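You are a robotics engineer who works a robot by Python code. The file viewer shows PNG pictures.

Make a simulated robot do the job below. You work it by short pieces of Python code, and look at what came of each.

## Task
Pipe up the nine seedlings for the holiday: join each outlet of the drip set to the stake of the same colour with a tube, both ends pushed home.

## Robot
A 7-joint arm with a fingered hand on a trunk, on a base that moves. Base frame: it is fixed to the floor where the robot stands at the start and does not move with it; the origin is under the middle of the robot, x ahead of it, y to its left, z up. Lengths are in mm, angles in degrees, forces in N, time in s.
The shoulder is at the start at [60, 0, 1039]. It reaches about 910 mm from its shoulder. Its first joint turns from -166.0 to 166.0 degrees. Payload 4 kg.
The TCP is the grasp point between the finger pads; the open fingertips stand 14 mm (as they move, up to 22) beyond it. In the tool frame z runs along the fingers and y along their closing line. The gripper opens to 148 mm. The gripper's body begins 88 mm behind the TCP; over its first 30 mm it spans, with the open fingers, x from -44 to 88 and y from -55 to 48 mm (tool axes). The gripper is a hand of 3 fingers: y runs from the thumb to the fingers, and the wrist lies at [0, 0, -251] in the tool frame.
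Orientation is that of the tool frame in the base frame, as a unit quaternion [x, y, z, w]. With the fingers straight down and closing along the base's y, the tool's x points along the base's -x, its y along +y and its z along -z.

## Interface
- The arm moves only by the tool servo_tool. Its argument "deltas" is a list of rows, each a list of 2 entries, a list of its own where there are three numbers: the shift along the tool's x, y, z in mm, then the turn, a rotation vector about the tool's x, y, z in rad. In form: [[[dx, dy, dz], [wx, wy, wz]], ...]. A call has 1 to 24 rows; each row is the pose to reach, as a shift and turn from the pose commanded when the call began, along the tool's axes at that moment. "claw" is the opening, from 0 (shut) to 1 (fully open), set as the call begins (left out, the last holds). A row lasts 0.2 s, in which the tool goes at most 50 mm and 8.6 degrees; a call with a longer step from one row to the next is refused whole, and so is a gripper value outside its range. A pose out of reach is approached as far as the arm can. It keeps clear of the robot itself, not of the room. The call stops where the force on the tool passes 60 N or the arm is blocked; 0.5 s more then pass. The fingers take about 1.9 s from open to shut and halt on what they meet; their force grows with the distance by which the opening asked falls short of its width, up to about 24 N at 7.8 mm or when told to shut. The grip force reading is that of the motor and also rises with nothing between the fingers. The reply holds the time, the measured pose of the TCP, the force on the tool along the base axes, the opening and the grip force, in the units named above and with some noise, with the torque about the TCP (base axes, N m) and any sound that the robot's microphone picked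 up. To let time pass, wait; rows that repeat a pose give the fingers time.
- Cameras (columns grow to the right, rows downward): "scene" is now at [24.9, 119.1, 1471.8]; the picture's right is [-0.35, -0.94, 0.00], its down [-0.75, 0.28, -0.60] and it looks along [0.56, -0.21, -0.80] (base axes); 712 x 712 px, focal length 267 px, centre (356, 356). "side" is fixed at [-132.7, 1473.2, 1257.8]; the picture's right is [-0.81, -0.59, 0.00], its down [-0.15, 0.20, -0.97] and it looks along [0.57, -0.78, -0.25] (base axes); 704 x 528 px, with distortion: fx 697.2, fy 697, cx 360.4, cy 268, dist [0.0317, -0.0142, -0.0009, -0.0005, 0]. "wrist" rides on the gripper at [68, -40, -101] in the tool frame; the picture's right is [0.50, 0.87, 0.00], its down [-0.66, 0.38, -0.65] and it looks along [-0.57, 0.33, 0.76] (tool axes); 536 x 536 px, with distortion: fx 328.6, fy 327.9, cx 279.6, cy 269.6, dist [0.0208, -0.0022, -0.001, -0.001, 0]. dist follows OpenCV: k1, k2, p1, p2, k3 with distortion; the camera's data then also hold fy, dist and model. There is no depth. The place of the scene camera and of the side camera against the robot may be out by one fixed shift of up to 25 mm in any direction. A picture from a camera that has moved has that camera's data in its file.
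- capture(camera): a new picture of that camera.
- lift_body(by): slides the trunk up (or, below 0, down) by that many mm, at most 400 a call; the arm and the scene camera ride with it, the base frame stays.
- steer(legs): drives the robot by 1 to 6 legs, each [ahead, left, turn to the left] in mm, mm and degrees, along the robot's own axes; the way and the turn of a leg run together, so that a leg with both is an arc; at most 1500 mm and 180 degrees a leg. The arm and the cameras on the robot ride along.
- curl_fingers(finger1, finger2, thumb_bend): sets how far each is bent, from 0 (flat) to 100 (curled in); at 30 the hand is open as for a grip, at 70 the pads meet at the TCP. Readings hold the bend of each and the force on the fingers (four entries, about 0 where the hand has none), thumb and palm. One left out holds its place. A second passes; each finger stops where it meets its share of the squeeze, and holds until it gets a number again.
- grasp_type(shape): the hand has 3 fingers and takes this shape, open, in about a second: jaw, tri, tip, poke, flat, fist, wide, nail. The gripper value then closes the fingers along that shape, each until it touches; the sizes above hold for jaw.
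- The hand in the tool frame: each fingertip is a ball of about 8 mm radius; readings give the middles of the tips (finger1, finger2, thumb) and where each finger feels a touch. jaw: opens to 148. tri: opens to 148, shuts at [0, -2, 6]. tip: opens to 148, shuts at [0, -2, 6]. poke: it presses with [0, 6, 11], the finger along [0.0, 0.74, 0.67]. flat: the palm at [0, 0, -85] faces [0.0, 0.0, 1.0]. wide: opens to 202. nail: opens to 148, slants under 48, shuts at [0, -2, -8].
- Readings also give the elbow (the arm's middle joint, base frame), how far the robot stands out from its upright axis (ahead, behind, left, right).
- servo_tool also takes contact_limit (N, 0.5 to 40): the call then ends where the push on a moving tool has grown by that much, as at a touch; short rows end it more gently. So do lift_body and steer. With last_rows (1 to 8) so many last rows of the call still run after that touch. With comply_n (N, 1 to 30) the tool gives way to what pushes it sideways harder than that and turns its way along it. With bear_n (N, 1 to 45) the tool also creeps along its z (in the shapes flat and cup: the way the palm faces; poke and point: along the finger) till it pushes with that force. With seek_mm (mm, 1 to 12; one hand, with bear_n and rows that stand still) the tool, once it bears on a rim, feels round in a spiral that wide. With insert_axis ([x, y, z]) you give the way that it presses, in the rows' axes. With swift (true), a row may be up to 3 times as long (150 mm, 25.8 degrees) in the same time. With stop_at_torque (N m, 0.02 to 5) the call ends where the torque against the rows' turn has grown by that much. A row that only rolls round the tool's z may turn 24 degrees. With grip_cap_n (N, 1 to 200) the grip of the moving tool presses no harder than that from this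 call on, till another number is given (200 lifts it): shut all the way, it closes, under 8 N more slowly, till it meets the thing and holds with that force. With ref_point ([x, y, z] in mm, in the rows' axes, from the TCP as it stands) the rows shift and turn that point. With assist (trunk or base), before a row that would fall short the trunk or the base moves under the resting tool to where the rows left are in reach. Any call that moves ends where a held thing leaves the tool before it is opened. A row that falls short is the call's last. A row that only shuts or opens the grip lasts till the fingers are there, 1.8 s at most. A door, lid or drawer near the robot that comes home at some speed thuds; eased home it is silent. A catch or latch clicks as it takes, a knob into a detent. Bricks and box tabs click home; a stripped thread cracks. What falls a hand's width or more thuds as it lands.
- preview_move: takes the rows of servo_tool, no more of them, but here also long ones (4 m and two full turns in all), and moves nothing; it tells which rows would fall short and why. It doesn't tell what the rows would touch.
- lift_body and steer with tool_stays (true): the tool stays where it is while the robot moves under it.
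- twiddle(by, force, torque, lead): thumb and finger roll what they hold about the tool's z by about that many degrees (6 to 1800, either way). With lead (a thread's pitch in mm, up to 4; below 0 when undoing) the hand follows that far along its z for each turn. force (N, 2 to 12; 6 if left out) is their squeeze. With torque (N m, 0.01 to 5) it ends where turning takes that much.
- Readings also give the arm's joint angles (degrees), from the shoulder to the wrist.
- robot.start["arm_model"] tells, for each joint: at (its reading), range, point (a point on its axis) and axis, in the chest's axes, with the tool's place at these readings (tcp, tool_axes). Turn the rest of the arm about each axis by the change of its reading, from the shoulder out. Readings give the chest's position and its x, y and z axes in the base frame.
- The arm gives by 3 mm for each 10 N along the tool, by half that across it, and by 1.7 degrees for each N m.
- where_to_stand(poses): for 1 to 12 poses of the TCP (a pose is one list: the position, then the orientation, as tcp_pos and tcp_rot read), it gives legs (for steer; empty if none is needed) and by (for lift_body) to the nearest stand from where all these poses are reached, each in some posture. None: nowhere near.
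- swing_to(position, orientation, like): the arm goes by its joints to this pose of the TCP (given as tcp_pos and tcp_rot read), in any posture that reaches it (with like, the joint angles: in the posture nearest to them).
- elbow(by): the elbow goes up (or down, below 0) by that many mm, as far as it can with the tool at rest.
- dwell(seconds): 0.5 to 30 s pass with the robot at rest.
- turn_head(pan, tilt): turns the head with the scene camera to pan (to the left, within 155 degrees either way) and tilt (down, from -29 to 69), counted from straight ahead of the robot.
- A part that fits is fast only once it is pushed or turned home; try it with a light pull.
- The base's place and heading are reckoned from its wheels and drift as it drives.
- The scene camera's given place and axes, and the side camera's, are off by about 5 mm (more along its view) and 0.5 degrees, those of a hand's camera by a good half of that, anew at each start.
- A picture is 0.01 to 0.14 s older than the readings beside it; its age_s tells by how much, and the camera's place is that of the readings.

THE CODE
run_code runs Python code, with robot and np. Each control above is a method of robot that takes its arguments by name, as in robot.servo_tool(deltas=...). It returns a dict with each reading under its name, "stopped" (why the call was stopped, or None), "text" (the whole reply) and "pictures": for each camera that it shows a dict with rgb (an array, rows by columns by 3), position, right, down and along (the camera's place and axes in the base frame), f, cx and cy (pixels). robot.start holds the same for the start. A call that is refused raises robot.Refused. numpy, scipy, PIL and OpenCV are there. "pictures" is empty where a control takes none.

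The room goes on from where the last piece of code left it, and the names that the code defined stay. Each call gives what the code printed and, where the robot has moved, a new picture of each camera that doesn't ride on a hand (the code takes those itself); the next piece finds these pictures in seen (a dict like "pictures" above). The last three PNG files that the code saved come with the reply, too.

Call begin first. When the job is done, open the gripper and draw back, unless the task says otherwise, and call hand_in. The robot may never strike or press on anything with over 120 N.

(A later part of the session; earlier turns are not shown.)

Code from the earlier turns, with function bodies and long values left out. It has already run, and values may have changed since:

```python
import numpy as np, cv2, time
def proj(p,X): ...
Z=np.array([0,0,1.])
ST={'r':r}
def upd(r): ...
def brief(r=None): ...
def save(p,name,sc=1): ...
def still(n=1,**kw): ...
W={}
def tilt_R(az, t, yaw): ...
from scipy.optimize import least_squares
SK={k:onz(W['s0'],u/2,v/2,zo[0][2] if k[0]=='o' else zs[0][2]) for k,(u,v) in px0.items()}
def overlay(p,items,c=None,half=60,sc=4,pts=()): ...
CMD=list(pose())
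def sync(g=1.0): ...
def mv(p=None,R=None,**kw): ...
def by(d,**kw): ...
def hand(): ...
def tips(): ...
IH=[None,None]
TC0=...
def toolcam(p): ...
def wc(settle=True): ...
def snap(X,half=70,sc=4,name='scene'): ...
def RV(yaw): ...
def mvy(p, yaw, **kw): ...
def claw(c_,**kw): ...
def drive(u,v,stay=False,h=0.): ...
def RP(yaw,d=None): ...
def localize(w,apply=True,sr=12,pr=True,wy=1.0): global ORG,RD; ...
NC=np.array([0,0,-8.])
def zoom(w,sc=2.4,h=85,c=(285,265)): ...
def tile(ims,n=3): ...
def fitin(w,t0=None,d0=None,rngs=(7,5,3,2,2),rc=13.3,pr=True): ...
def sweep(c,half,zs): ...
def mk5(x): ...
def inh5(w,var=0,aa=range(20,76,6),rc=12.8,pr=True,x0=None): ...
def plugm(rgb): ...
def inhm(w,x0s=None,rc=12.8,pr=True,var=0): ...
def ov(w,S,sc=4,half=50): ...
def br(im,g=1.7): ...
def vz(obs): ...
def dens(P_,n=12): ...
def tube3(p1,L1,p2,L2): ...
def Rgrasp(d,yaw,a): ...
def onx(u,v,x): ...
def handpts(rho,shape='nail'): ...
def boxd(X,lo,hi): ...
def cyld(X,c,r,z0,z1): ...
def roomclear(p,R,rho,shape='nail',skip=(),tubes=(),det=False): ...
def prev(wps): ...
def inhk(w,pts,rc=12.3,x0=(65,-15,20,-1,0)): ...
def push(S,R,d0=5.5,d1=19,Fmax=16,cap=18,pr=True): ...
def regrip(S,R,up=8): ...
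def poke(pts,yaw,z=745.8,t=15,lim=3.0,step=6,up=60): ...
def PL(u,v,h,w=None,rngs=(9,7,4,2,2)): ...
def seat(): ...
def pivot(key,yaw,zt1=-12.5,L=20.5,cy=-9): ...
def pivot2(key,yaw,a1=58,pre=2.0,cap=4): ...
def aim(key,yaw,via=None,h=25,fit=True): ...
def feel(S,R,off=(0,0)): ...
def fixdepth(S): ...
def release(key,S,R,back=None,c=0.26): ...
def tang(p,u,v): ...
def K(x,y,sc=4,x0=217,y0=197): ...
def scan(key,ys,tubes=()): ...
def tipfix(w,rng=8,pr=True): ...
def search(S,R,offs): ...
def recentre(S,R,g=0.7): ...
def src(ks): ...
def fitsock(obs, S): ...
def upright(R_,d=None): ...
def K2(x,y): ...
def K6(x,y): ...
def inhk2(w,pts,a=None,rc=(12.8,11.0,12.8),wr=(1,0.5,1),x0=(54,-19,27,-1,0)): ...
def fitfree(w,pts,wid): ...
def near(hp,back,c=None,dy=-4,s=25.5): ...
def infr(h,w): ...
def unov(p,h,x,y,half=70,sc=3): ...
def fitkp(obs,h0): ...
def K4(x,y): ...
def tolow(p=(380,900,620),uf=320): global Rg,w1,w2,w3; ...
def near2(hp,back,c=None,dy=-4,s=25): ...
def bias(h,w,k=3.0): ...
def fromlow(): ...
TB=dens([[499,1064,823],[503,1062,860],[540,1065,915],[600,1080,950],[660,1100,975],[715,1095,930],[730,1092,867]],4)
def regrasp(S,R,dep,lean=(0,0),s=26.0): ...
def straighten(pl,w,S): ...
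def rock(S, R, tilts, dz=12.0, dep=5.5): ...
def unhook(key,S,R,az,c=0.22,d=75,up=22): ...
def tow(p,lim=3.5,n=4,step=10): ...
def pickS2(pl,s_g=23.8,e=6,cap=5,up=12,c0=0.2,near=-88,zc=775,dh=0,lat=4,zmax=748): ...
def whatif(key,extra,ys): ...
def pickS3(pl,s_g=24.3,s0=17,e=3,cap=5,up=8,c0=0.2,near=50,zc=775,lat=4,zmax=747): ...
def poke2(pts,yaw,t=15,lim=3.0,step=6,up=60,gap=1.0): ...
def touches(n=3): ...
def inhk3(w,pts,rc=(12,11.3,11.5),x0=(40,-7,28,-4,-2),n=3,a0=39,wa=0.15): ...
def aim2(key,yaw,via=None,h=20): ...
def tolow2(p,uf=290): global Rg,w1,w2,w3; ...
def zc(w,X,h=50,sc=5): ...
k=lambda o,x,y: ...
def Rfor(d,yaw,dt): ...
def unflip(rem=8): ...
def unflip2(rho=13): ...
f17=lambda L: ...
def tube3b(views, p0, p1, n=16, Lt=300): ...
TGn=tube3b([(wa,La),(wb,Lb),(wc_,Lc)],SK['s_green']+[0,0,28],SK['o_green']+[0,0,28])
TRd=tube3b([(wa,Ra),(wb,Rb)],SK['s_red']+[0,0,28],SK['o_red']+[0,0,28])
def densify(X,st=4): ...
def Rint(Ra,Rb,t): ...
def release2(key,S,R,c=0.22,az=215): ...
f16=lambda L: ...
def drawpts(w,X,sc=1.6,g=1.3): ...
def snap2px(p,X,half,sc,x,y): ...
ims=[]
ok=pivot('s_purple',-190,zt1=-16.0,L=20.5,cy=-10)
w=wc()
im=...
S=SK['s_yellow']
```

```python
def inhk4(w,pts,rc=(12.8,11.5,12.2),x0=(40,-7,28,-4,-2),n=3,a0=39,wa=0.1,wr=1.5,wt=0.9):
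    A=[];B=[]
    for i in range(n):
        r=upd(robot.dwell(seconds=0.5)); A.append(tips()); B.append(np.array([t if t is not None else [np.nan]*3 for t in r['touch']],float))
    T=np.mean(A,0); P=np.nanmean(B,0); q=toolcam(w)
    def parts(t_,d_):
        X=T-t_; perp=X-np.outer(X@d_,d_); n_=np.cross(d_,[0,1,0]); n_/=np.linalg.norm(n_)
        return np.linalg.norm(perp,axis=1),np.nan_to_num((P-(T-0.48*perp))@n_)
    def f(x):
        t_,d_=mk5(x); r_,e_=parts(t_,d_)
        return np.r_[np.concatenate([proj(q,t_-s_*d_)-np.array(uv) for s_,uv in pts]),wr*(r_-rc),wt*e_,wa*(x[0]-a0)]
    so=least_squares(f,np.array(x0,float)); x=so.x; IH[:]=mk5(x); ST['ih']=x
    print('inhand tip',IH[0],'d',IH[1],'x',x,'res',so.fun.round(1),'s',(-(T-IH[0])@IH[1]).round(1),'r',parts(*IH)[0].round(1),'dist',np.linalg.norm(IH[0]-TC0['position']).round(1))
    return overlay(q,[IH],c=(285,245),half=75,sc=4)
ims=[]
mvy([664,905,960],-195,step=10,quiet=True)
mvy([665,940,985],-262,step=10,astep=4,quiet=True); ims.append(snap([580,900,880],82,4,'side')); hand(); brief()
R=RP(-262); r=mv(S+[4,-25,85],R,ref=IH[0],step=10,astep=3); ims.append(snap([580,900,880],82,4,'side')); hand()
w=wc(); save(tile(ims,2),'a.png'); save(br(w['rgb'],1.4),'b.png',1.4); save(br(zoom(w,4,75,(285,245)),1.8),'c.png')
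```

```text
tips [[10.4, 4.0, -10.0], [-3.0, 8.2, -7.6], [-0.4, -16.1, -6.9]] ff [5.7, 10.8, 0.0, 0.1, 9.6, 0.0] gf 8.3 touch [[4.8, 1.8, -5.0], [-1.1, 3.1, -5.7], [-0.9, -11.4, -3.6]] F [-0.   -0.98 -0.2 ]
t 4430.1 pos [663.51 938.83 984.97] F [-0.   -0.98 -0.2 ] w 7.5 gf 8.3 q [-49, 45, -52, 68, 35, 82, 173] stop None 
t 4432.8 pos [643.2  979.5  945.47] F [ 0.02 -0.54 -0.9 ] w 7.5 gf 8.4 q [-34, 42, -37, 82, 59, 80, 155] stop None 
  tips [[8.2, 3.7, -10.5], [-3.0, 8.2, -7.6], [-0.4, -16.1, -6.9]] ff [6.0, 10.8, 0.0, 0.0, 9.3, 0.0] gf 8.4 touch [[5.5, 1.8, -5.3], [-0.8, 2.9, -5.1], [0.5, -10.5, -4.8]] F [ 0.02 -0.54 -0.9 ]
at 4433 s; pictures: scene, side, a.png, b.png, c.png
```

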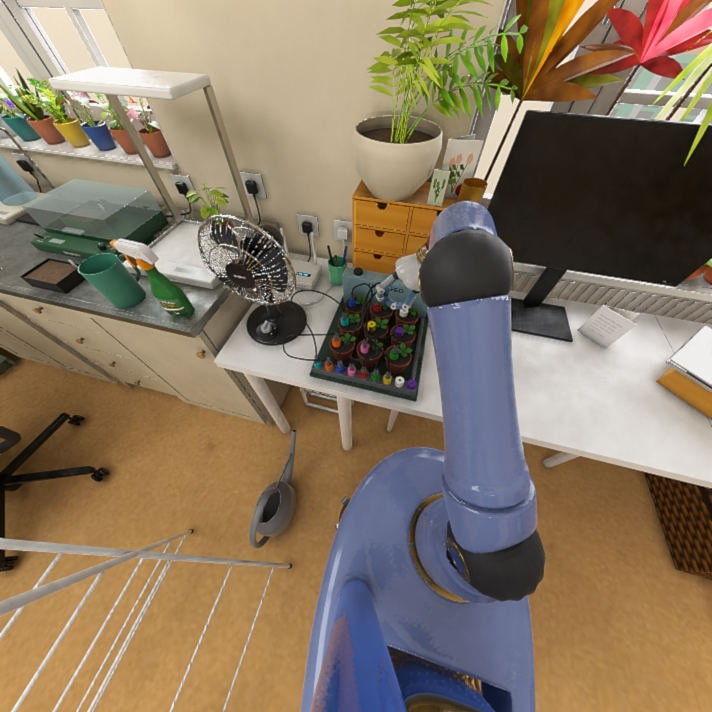

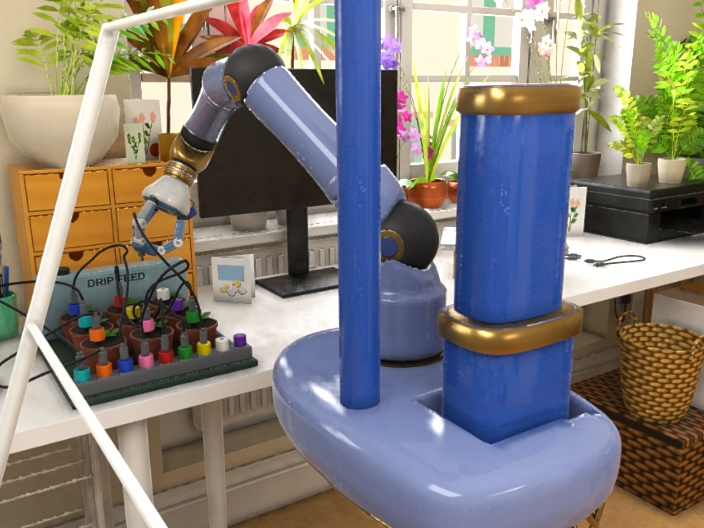

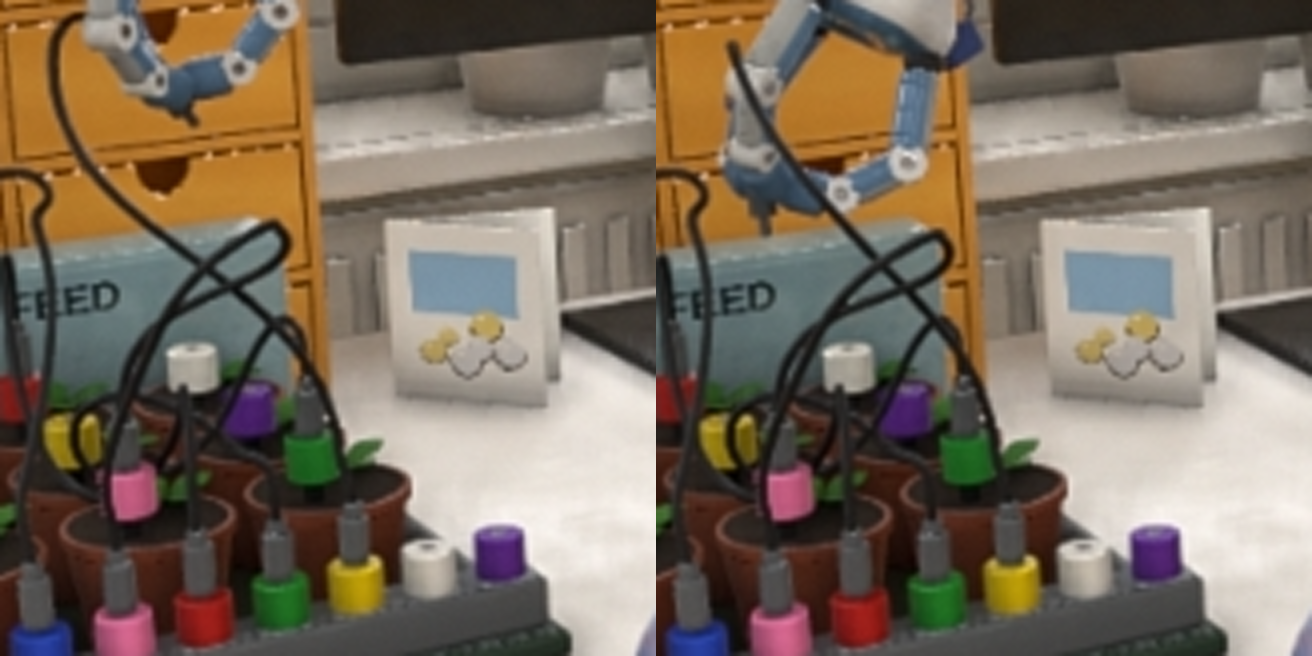

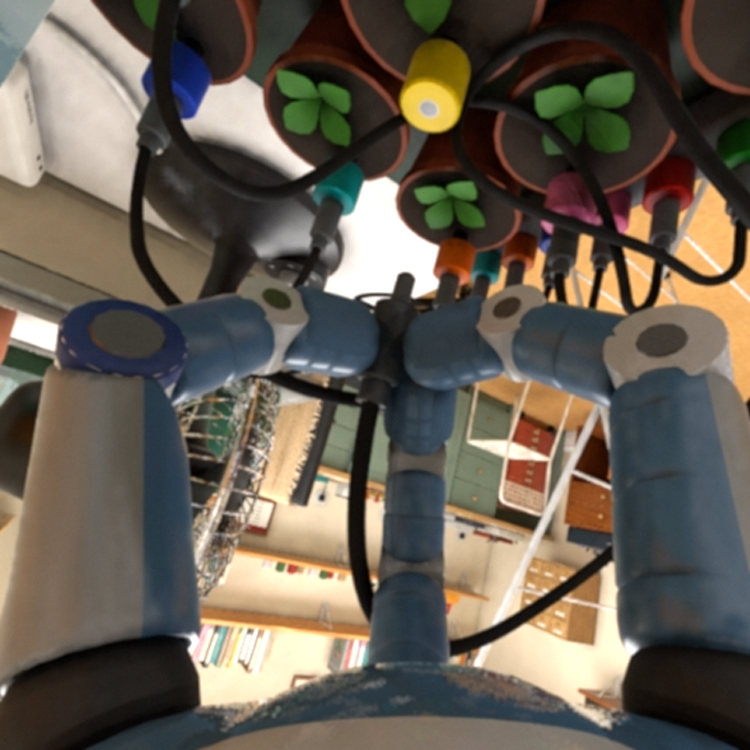

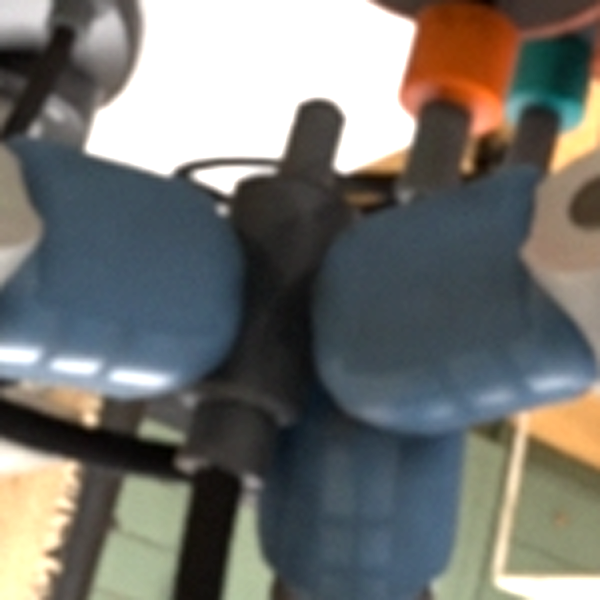

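```python
im0=inhk4(w,[(0.5,K4(320,114)),(32.3,K4(240,408)),(38.6,K4(219,470))],x0=(52,-6,29,-4,1),a0=53)
localize(w)
S,R,im=aim2('s_yellow',-262,via=[S+[2,-8,50]])
save(tile([br(im0,1.8)[100:500,100:500],im],2),'a.png'); save(br(W['i']['rgb'],1.4),'b.png',1.4); brief()
```

```text
inhand tip [13.41 -6.09 17.55] d [ 0.56 -0.05  0.83] x [55.9  -4.67 29.34 -4.98  3.13] res [ 0.7  0.   0.5  0.1  1.4  0.5  2.2  2.1 -1.1  0.3 -0.4 -0.1  0.3] s [26.6 30.6 27.5] r [14.2 12.9 11.5] dist 134.9
loc n 1 shift [ 0.68  0.1  -0.    0.  ] res 0.0
clear (16.8, 'plugs_red', 34)
loc n 1 shift [ 1.3  -1.73 -0.   -0.  ] res 0.0
no holes
  tips [[8.2, 3.7, -10.5], [-3.0, 8.2, -7.6], [-0.4, -16.1, -6.9]] ff [5.5, 11.1, 0.1, 0.1, 9.3, 0.0] gf 8.2 touch [[5.2, 2.1, -5.0], [0.0, 2.6, -4.8], [0.2, -10.8, -4.6]] F [-0.7   0.35 -0.9 ]
t 4439.3 pos [ 637.09 1006.4   862.97] F [-0.7   0.35 -0.9 ] w 7.5 gf 8.2 q [-36, 49, -34, 85, 65, 72, 150] stop None
at 4439 s; pictures: scene, side, a.png, b.png
```

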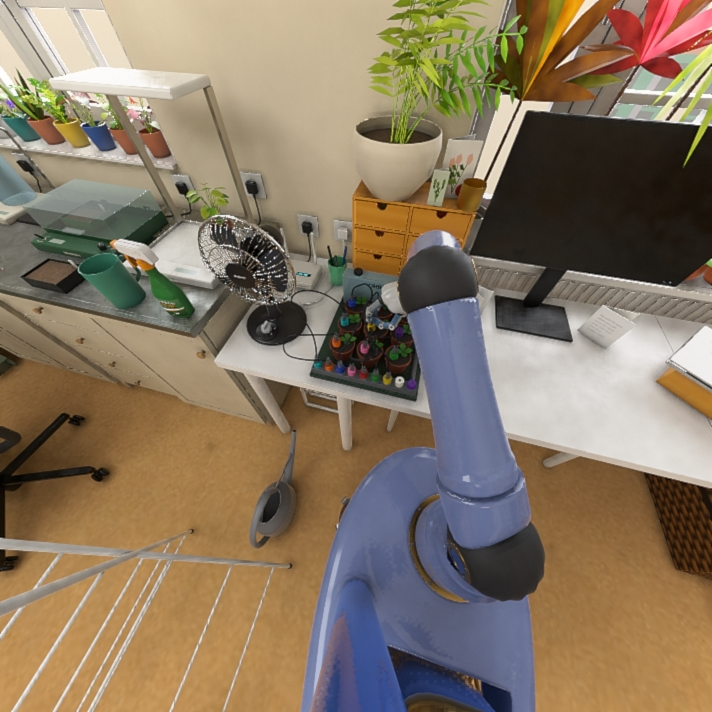

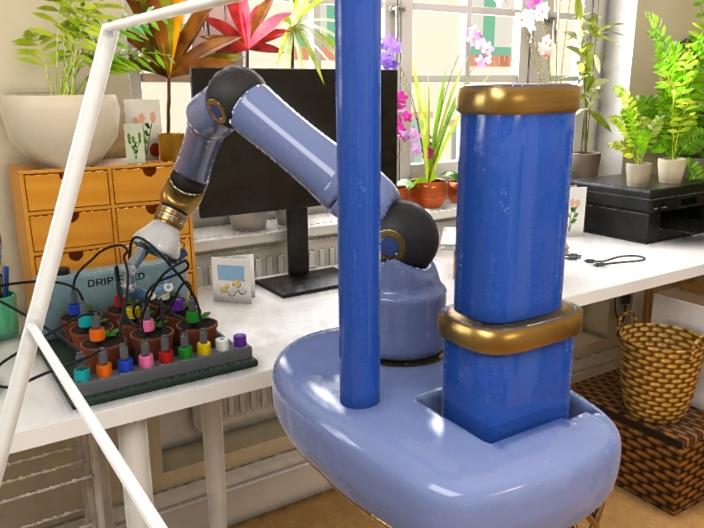

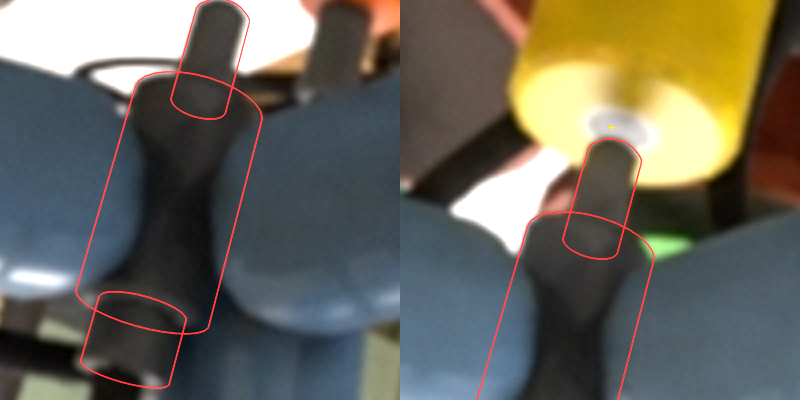

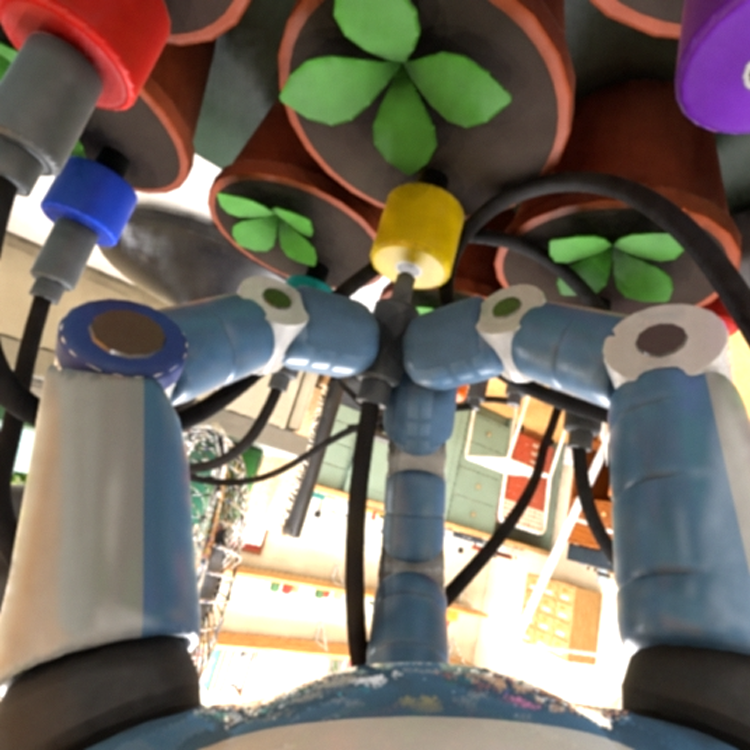

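```python
e,im=feel(S,R); hand(); save(im,'a.png')
```

```text
t 4441.6 pos [ 638.32 1006.84  857.97] F [-1.14 -0.39 -0.4 ] w 7.1 gf 11.8 q [-36, 49, -34, 85, 65, 72, 149] stop stopped in row 9: the force on the tool changed by as much as was asked; the commanded pose now lies on the row's line, as far along as the tool got 
tip [-0.52  0.54 -3.05] F [-1.14 -0.39 -0.4 ]
  tips [[8.2, 3.7, -10.5], [-3.0, 8.2, -7.6], [-0.4, -16.1, -6.9]] ff [7.7, 12.1, 0.0, 0.0, 9.0, 0.0] gf 8.3 touch [[4.2, 1.8, -3.9], [0.1, 3.0, -4.5], [0.7, -10.9, -3.9]] F [-1.76 -1.21  0.2 ]
at 4442 s; pictures: scene, side, a.png
```

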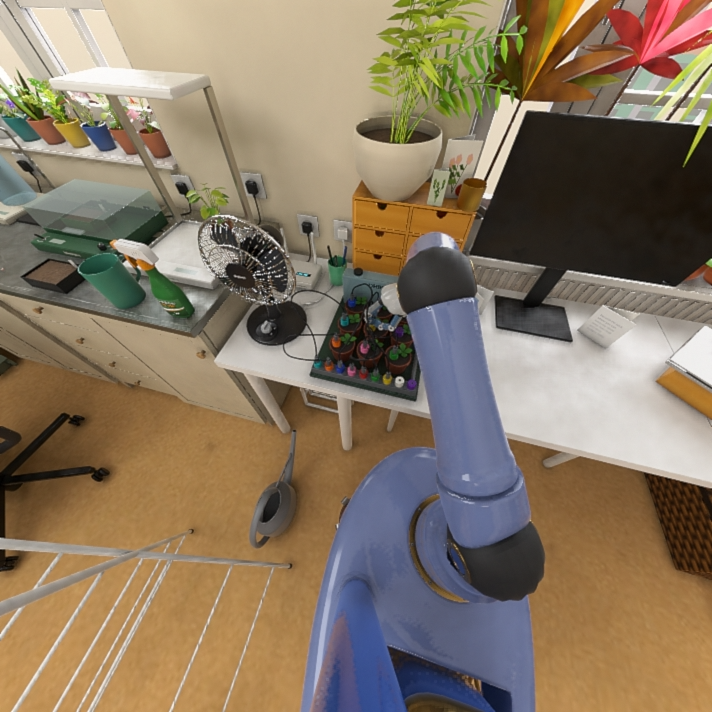

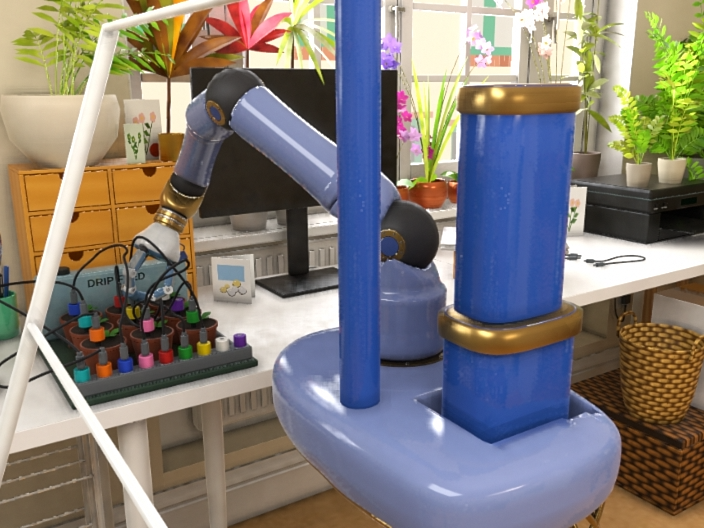

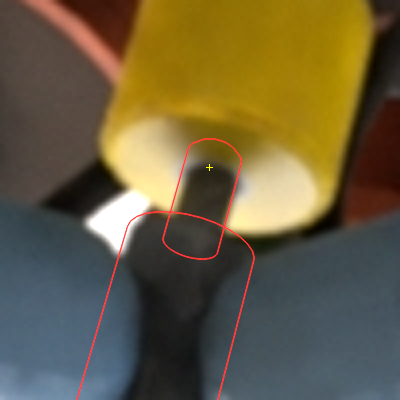

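```python
recentre(S,R)
ok=push(S,R,cap=17)
w=wc(); save(tile([br(ov(w,S),1.6),br(zoom(w,2.4,85,(285,255)),1.6)],2),'a.png')
```

```text
NO SNAP [(5.5, -4.6, 1.8), (7.0, -5.6, 3.7), (8.5, -7.2, 4.1), (10.0, -8.8, 3.3), (11.5, -8.0, 3.8), (13.0, -8.4, 6.7), (14.5, -10.2, 8.1), (16.0, -12.3, 7.6), (17.5, -12.8, 8.1), (19.0, -15.9, 8.7)] F [ 6.5  -3.59  8.7 ]
  tips [[7.5, -3.6, -9.1], [3.5, 7.0, -10.6], [0.1, -11.2, -7.9]] ff [0.0, 0.0, 0.0, 0.1, 22.6, 0.0] gf 16.4 touch [None, None, [1.0, -7.4, -3.7]] F [ 6.5  -3.59  8.7 ]
at 4451 s; pictures: scene, side, a.png
```

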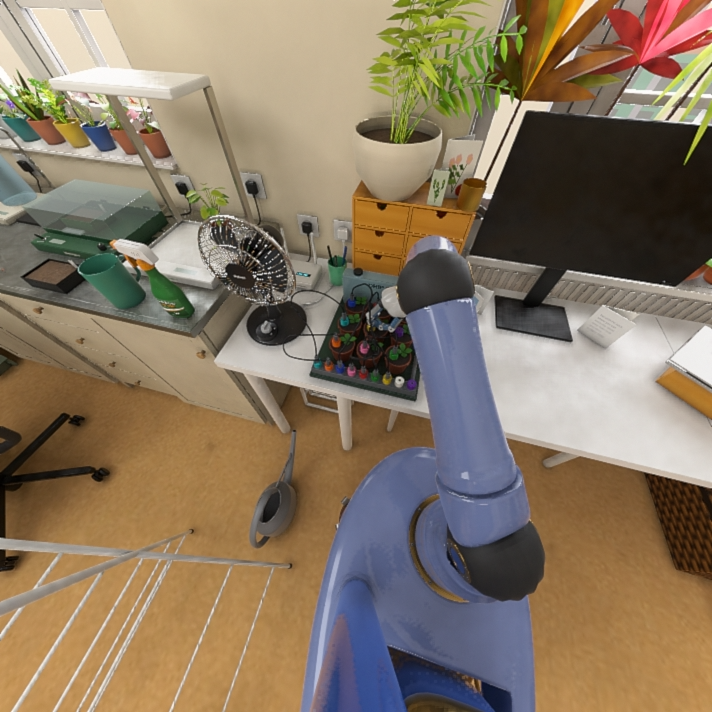

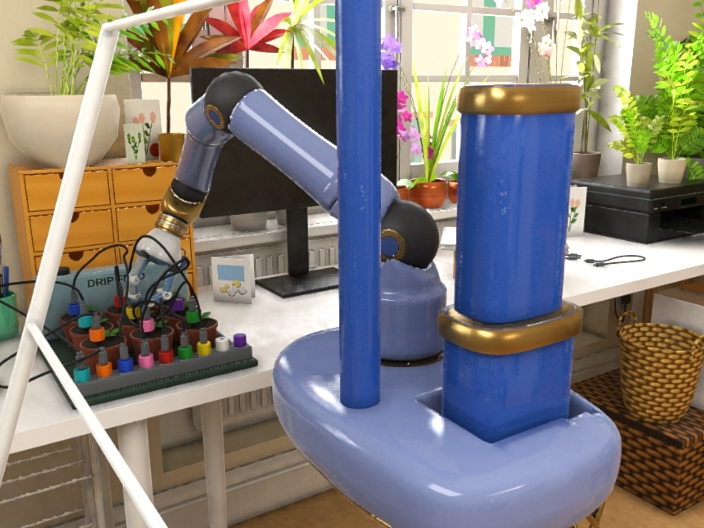

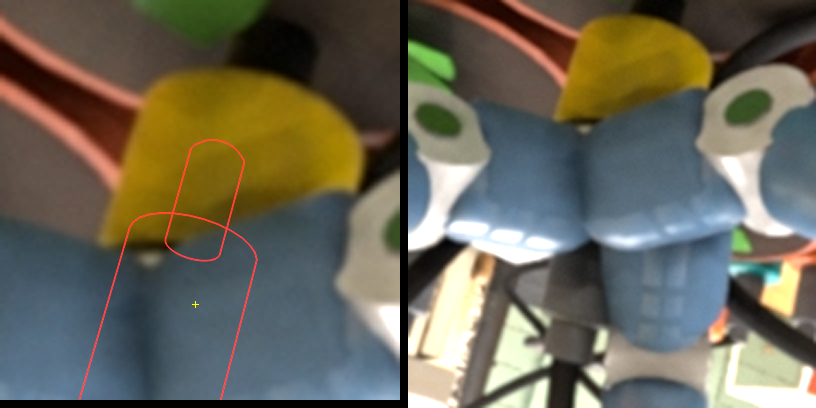

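```python
r=by([0,0,2.5],step=1.5,quiet=True); hand(); w=wc()
ims=[overlay(w,[(S-[0,0,dep],-Z)],c=(280,270),half=75,sc=4) for dep in (4,7)]
save(br(tile(ims,2),1.7),'a.png'); save(snap(S+[0,0,20],40,10,'side'),'b.png')
```

```text
tips [[7.5, -3.6, -9.1], [3.5, 7.0, -10.6], [0.1, -11.2, -7.9]] ff [0.1, 0.1, 0.0, 0.0, 23.7, 0.0] gf 17.0 touch [None, None, [0.4, -7.3, -3.3]] F [ 7.87 -3.97  3.2 ]
at 4452 s; pictures: scene, side, a.png, b.png
```

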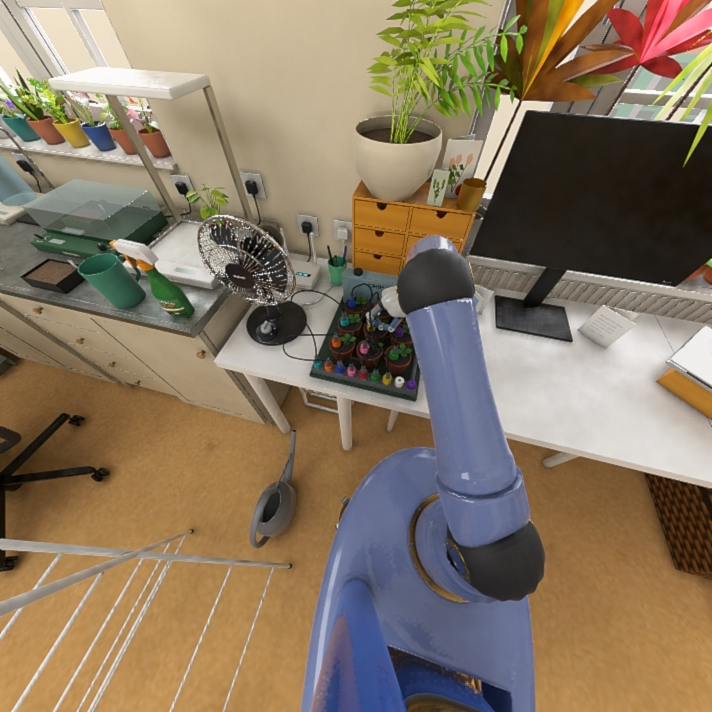

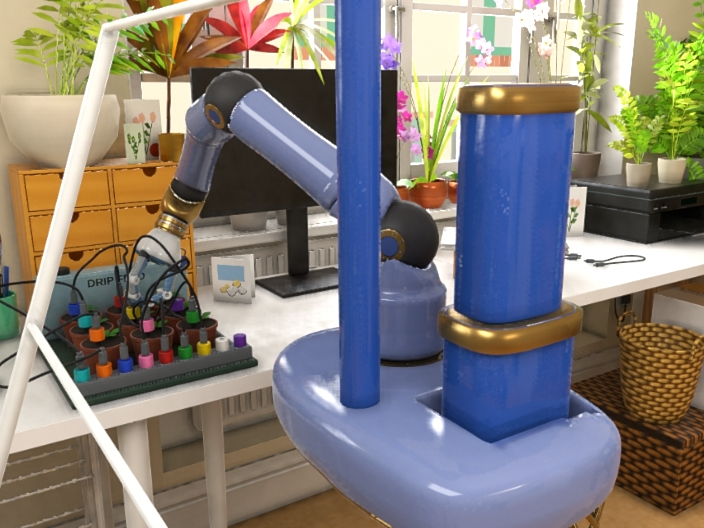

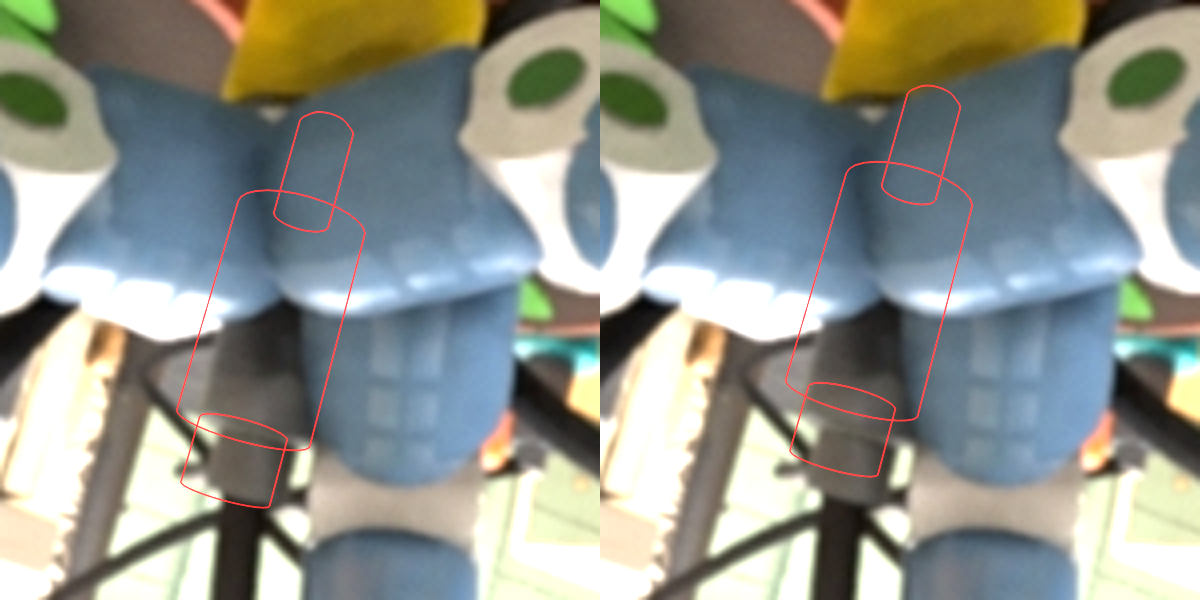

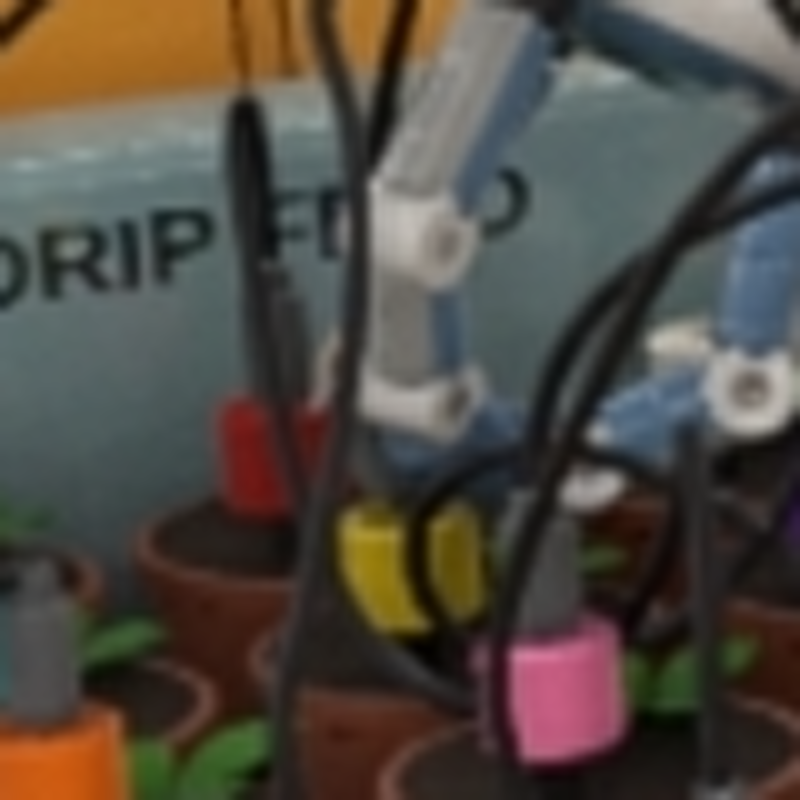

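```python
r=still(2,claw=0.17,grip_cap_n=200); hand(); w=wc(); sync()
ims=[overlay(w,[(S-[0,0,5],-Z)],c=(280,270),half=75,sc=4),zoom(w,4,75,(280,270))]
save(br(tile(ims,2),1.7),'a.png'); save(br(w['rgb'],1.4),'c.png',1.3); save(snap(S+[0,0,20],40,10,'side'),'b.png')
```

```text
tips [[18.4, 10.5, -8.1], [-17.8, 10.5, -7.8], [0.4, -21.3, -8.6]] ff [0.0, 0.2, 0.0, 0.0, 0.1, 0.1] gf 0.0 touch None F [-0.2   0.46 -0.1 ]
at 4456 s; pictures: scene, side, a.png, c.png, b.png
```

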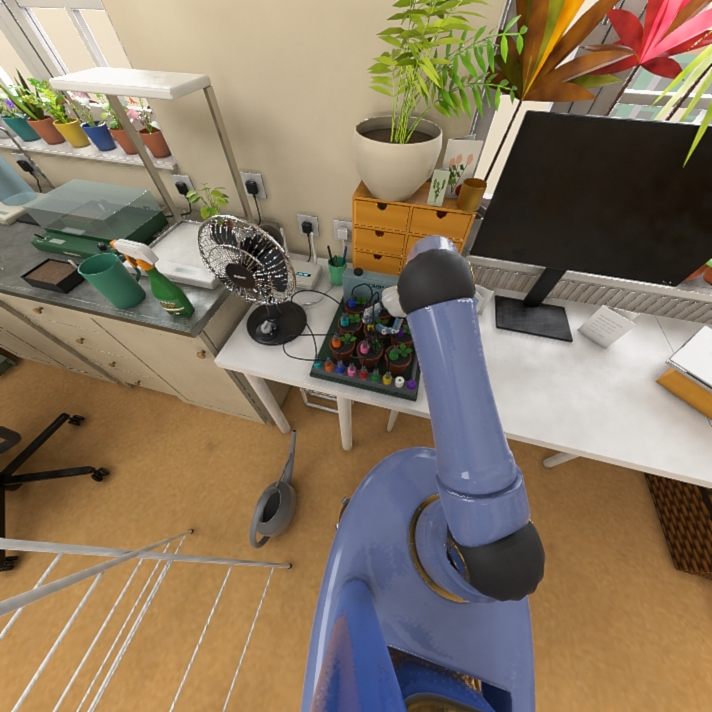

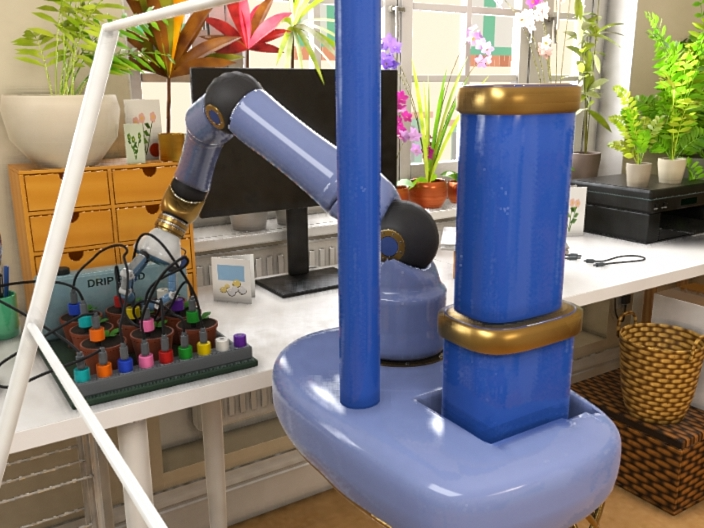

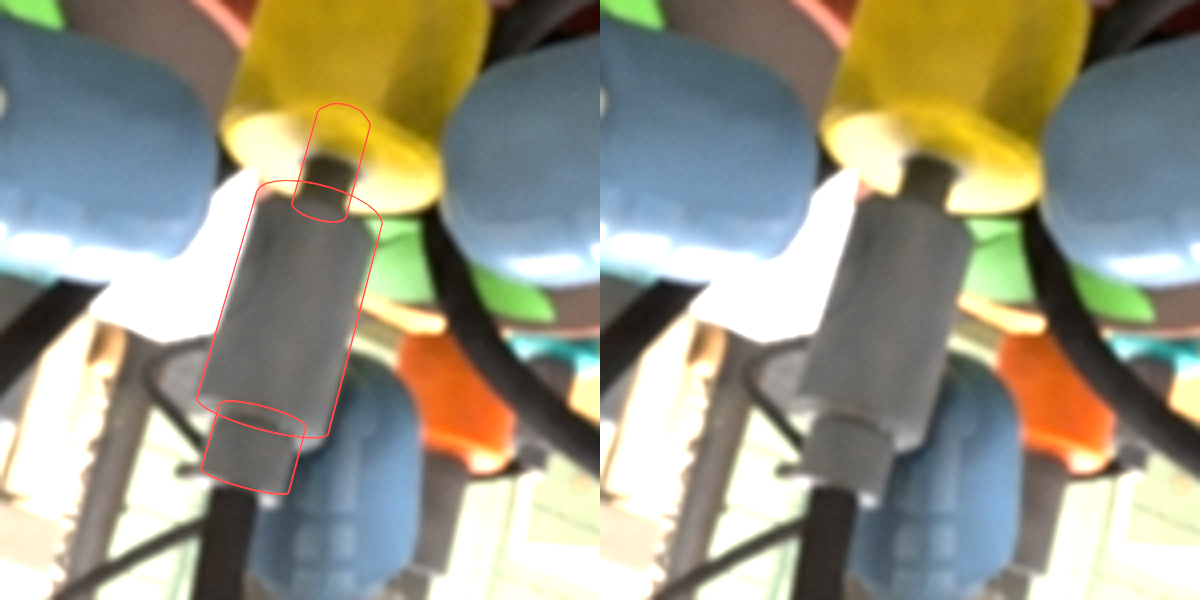

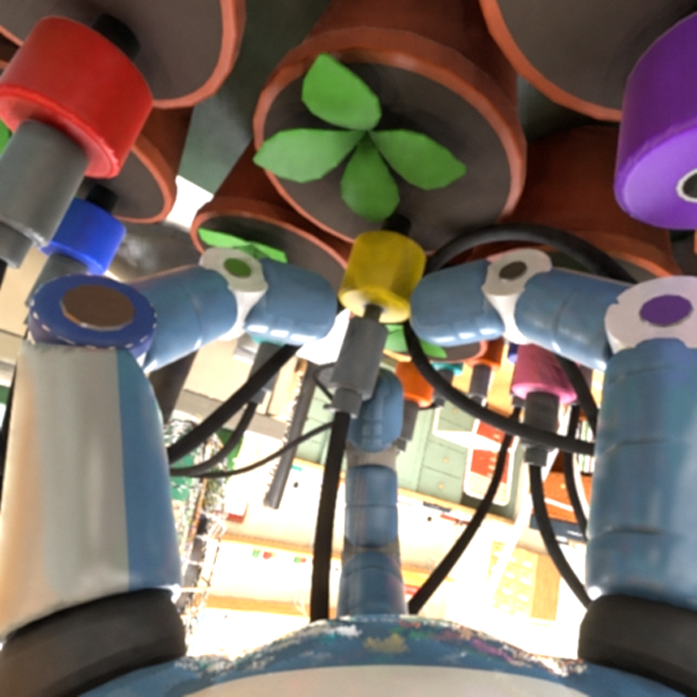

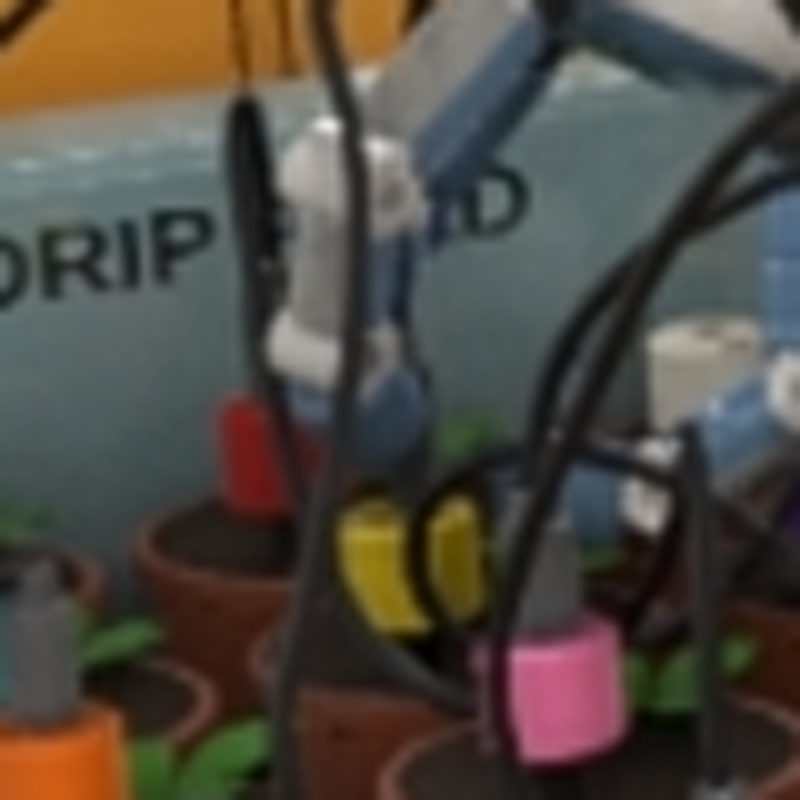

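```python
print(NC, CMD[1].T@(S+[0,0,20]-CMD[0]))
R2=tilt_R(278,14,-262); G=S+[0,1.0,28.5-4.3]
print(roomclear(G-R2@NC,R2,22,skip=('s_yellow',),tubes=[TB]),roomclear(G-[0,0,8]-R2@NC,R2,12,skip=('s_yellow',),tubes=[TB]))
claw(0.2)
r=mv(G,CMD[1].copy(),ref=NC,step=3,contact_limit=3,quiet=True)
r=mv(G,R2,ref=NC,step=3,astep=3,contact_limit=3); w=wc()
ims=[overlay(w,[(S-[0,0,4.3],-Z)],c=(280,260),half=75,sc=4),zoom(w,4,75,(280,260))]
save(br(tile(ims,2),1.7),'a.png'); save(br(w['rgb'],1.4),'c.png',1.3)
```

```text
[ 0.  0. -8.] [-7.42 -0.5  -9.42]
(15.4, 'plugs_red', 33) (15.2, 'plugs_red', 34)
t 4460.9 pos [ 641.32 1010.45  854.47] F [-1.06 -0.58  0.5 ] w 28.4 gf 0.1 q [-49, 50, -42, 82, 51, 65, 164] stop None
at 4463 s; pictures: scene, side, a.png, c.png
```

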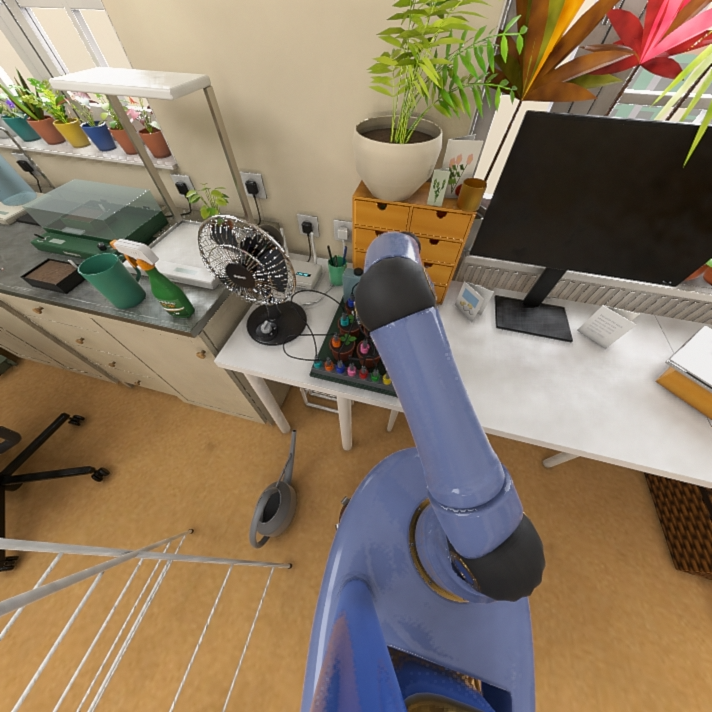

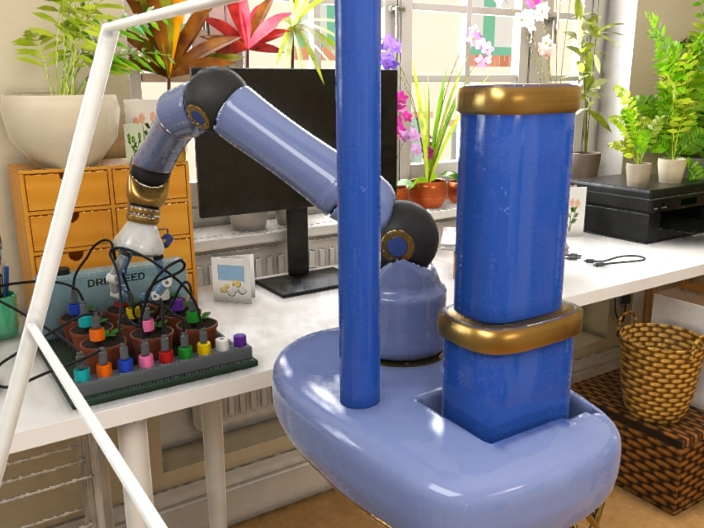

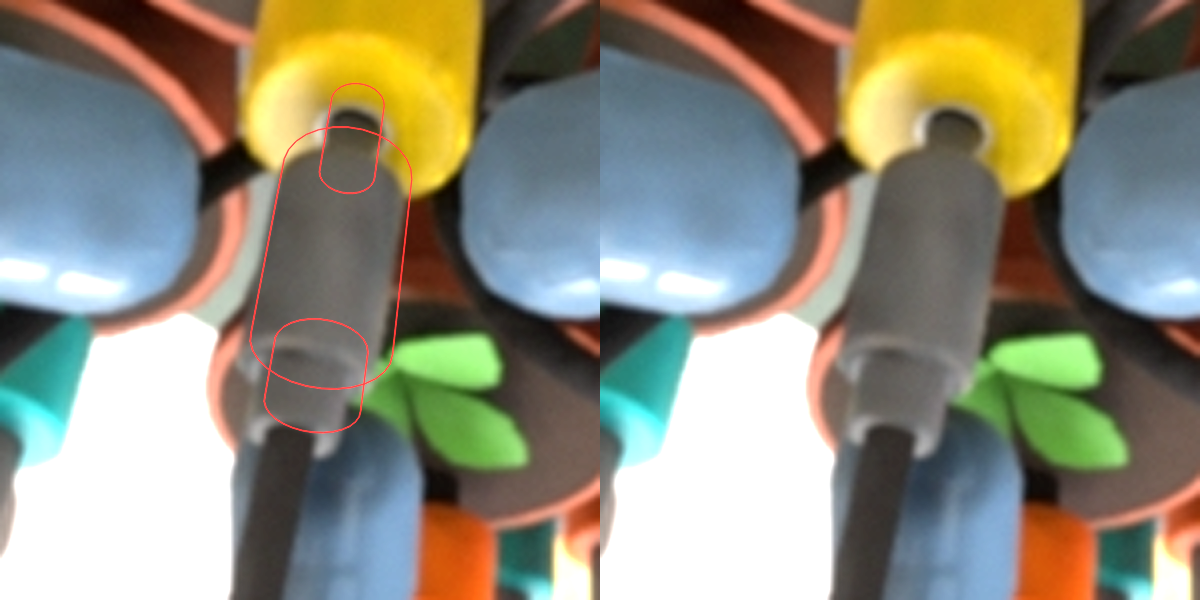

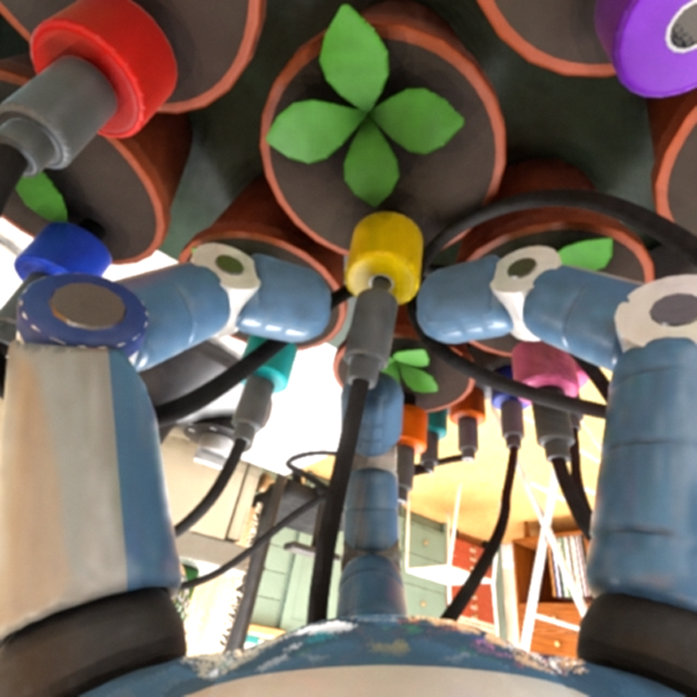

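```python
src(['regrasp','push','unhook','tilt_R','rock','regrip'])
brief(robot.dwell(seconds=0.5)) if 'brief' in globals() else None
```

```text
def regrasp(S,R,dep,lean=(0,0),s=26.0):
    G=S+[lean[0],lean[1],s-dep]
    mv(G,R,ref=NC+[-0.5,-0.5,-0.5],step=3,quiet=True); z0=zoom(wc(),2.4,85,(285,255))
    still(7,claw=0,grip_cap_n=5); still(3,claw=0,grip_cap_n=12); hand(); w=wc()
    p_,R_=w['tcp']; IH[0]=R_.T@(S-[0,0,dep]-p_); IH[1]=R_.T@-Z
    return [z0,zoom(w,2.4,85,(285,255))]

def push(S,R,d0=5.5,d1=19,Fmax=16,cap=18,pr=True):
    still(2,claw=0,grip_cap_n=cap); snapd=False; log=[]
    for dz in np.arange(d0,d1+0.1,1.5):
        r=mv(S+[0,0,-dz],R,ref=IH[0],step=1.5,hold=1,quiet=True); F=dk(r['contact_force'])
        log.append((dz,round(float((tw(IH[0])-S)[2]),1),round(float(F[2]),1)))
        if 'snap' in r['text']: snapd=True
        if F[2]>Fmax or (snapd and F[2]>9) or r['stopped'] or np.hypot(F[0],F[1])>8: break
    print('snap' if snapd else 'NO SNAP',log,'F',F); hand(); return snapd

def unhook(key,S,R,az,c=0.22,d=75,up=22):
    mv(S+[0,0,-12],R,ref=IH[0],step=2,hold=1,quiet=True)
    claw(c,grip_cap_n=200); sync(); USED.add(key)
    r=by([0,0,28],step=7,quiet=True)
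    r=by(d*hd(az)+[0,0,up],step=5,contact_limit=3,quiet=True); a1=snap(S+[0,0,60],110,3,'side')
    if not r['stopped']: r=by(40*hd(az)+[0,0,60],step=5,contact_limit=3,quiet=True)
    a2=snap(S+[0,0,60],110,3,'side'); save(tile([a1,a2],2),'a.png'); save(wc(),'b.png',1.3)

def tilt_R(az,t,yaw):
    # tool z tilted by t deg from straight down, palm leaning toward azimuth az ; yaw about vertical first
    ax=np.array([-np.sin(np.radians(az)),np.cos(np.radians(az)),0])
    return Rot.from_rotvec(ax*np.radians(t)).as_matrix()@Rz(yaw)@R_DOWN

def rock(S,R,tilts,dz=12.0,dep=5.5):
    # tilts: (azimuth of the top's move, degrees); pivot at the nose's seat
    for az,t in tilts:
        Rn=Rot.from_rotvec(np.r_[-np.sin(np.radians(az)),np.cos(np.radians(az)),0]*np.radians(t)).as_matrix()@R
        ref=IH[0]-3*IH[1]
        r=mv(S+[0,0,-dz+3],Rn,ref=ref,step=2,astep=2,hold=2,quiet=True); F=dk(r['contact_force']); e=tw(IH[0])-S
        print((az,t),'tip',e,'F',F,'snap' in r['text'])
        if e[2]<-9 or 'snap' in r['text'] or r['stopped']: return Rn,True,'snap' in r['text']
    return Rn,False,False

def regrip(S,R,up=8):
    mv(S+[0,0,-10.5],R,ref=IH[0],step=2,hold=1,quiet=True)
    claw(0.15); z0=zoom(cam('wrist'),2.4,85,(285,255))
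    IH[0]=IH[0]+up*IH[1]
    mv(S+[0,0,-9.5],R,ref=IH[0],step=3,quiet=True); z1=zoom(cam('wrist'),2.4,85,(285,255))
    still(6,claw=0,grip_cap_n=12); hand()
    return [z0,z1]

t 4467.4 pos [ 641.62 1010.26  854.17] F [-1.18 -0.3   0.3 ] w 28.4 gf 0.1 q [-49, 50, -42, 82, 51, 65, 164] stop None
at 4468 s; pictures: scene, side
```

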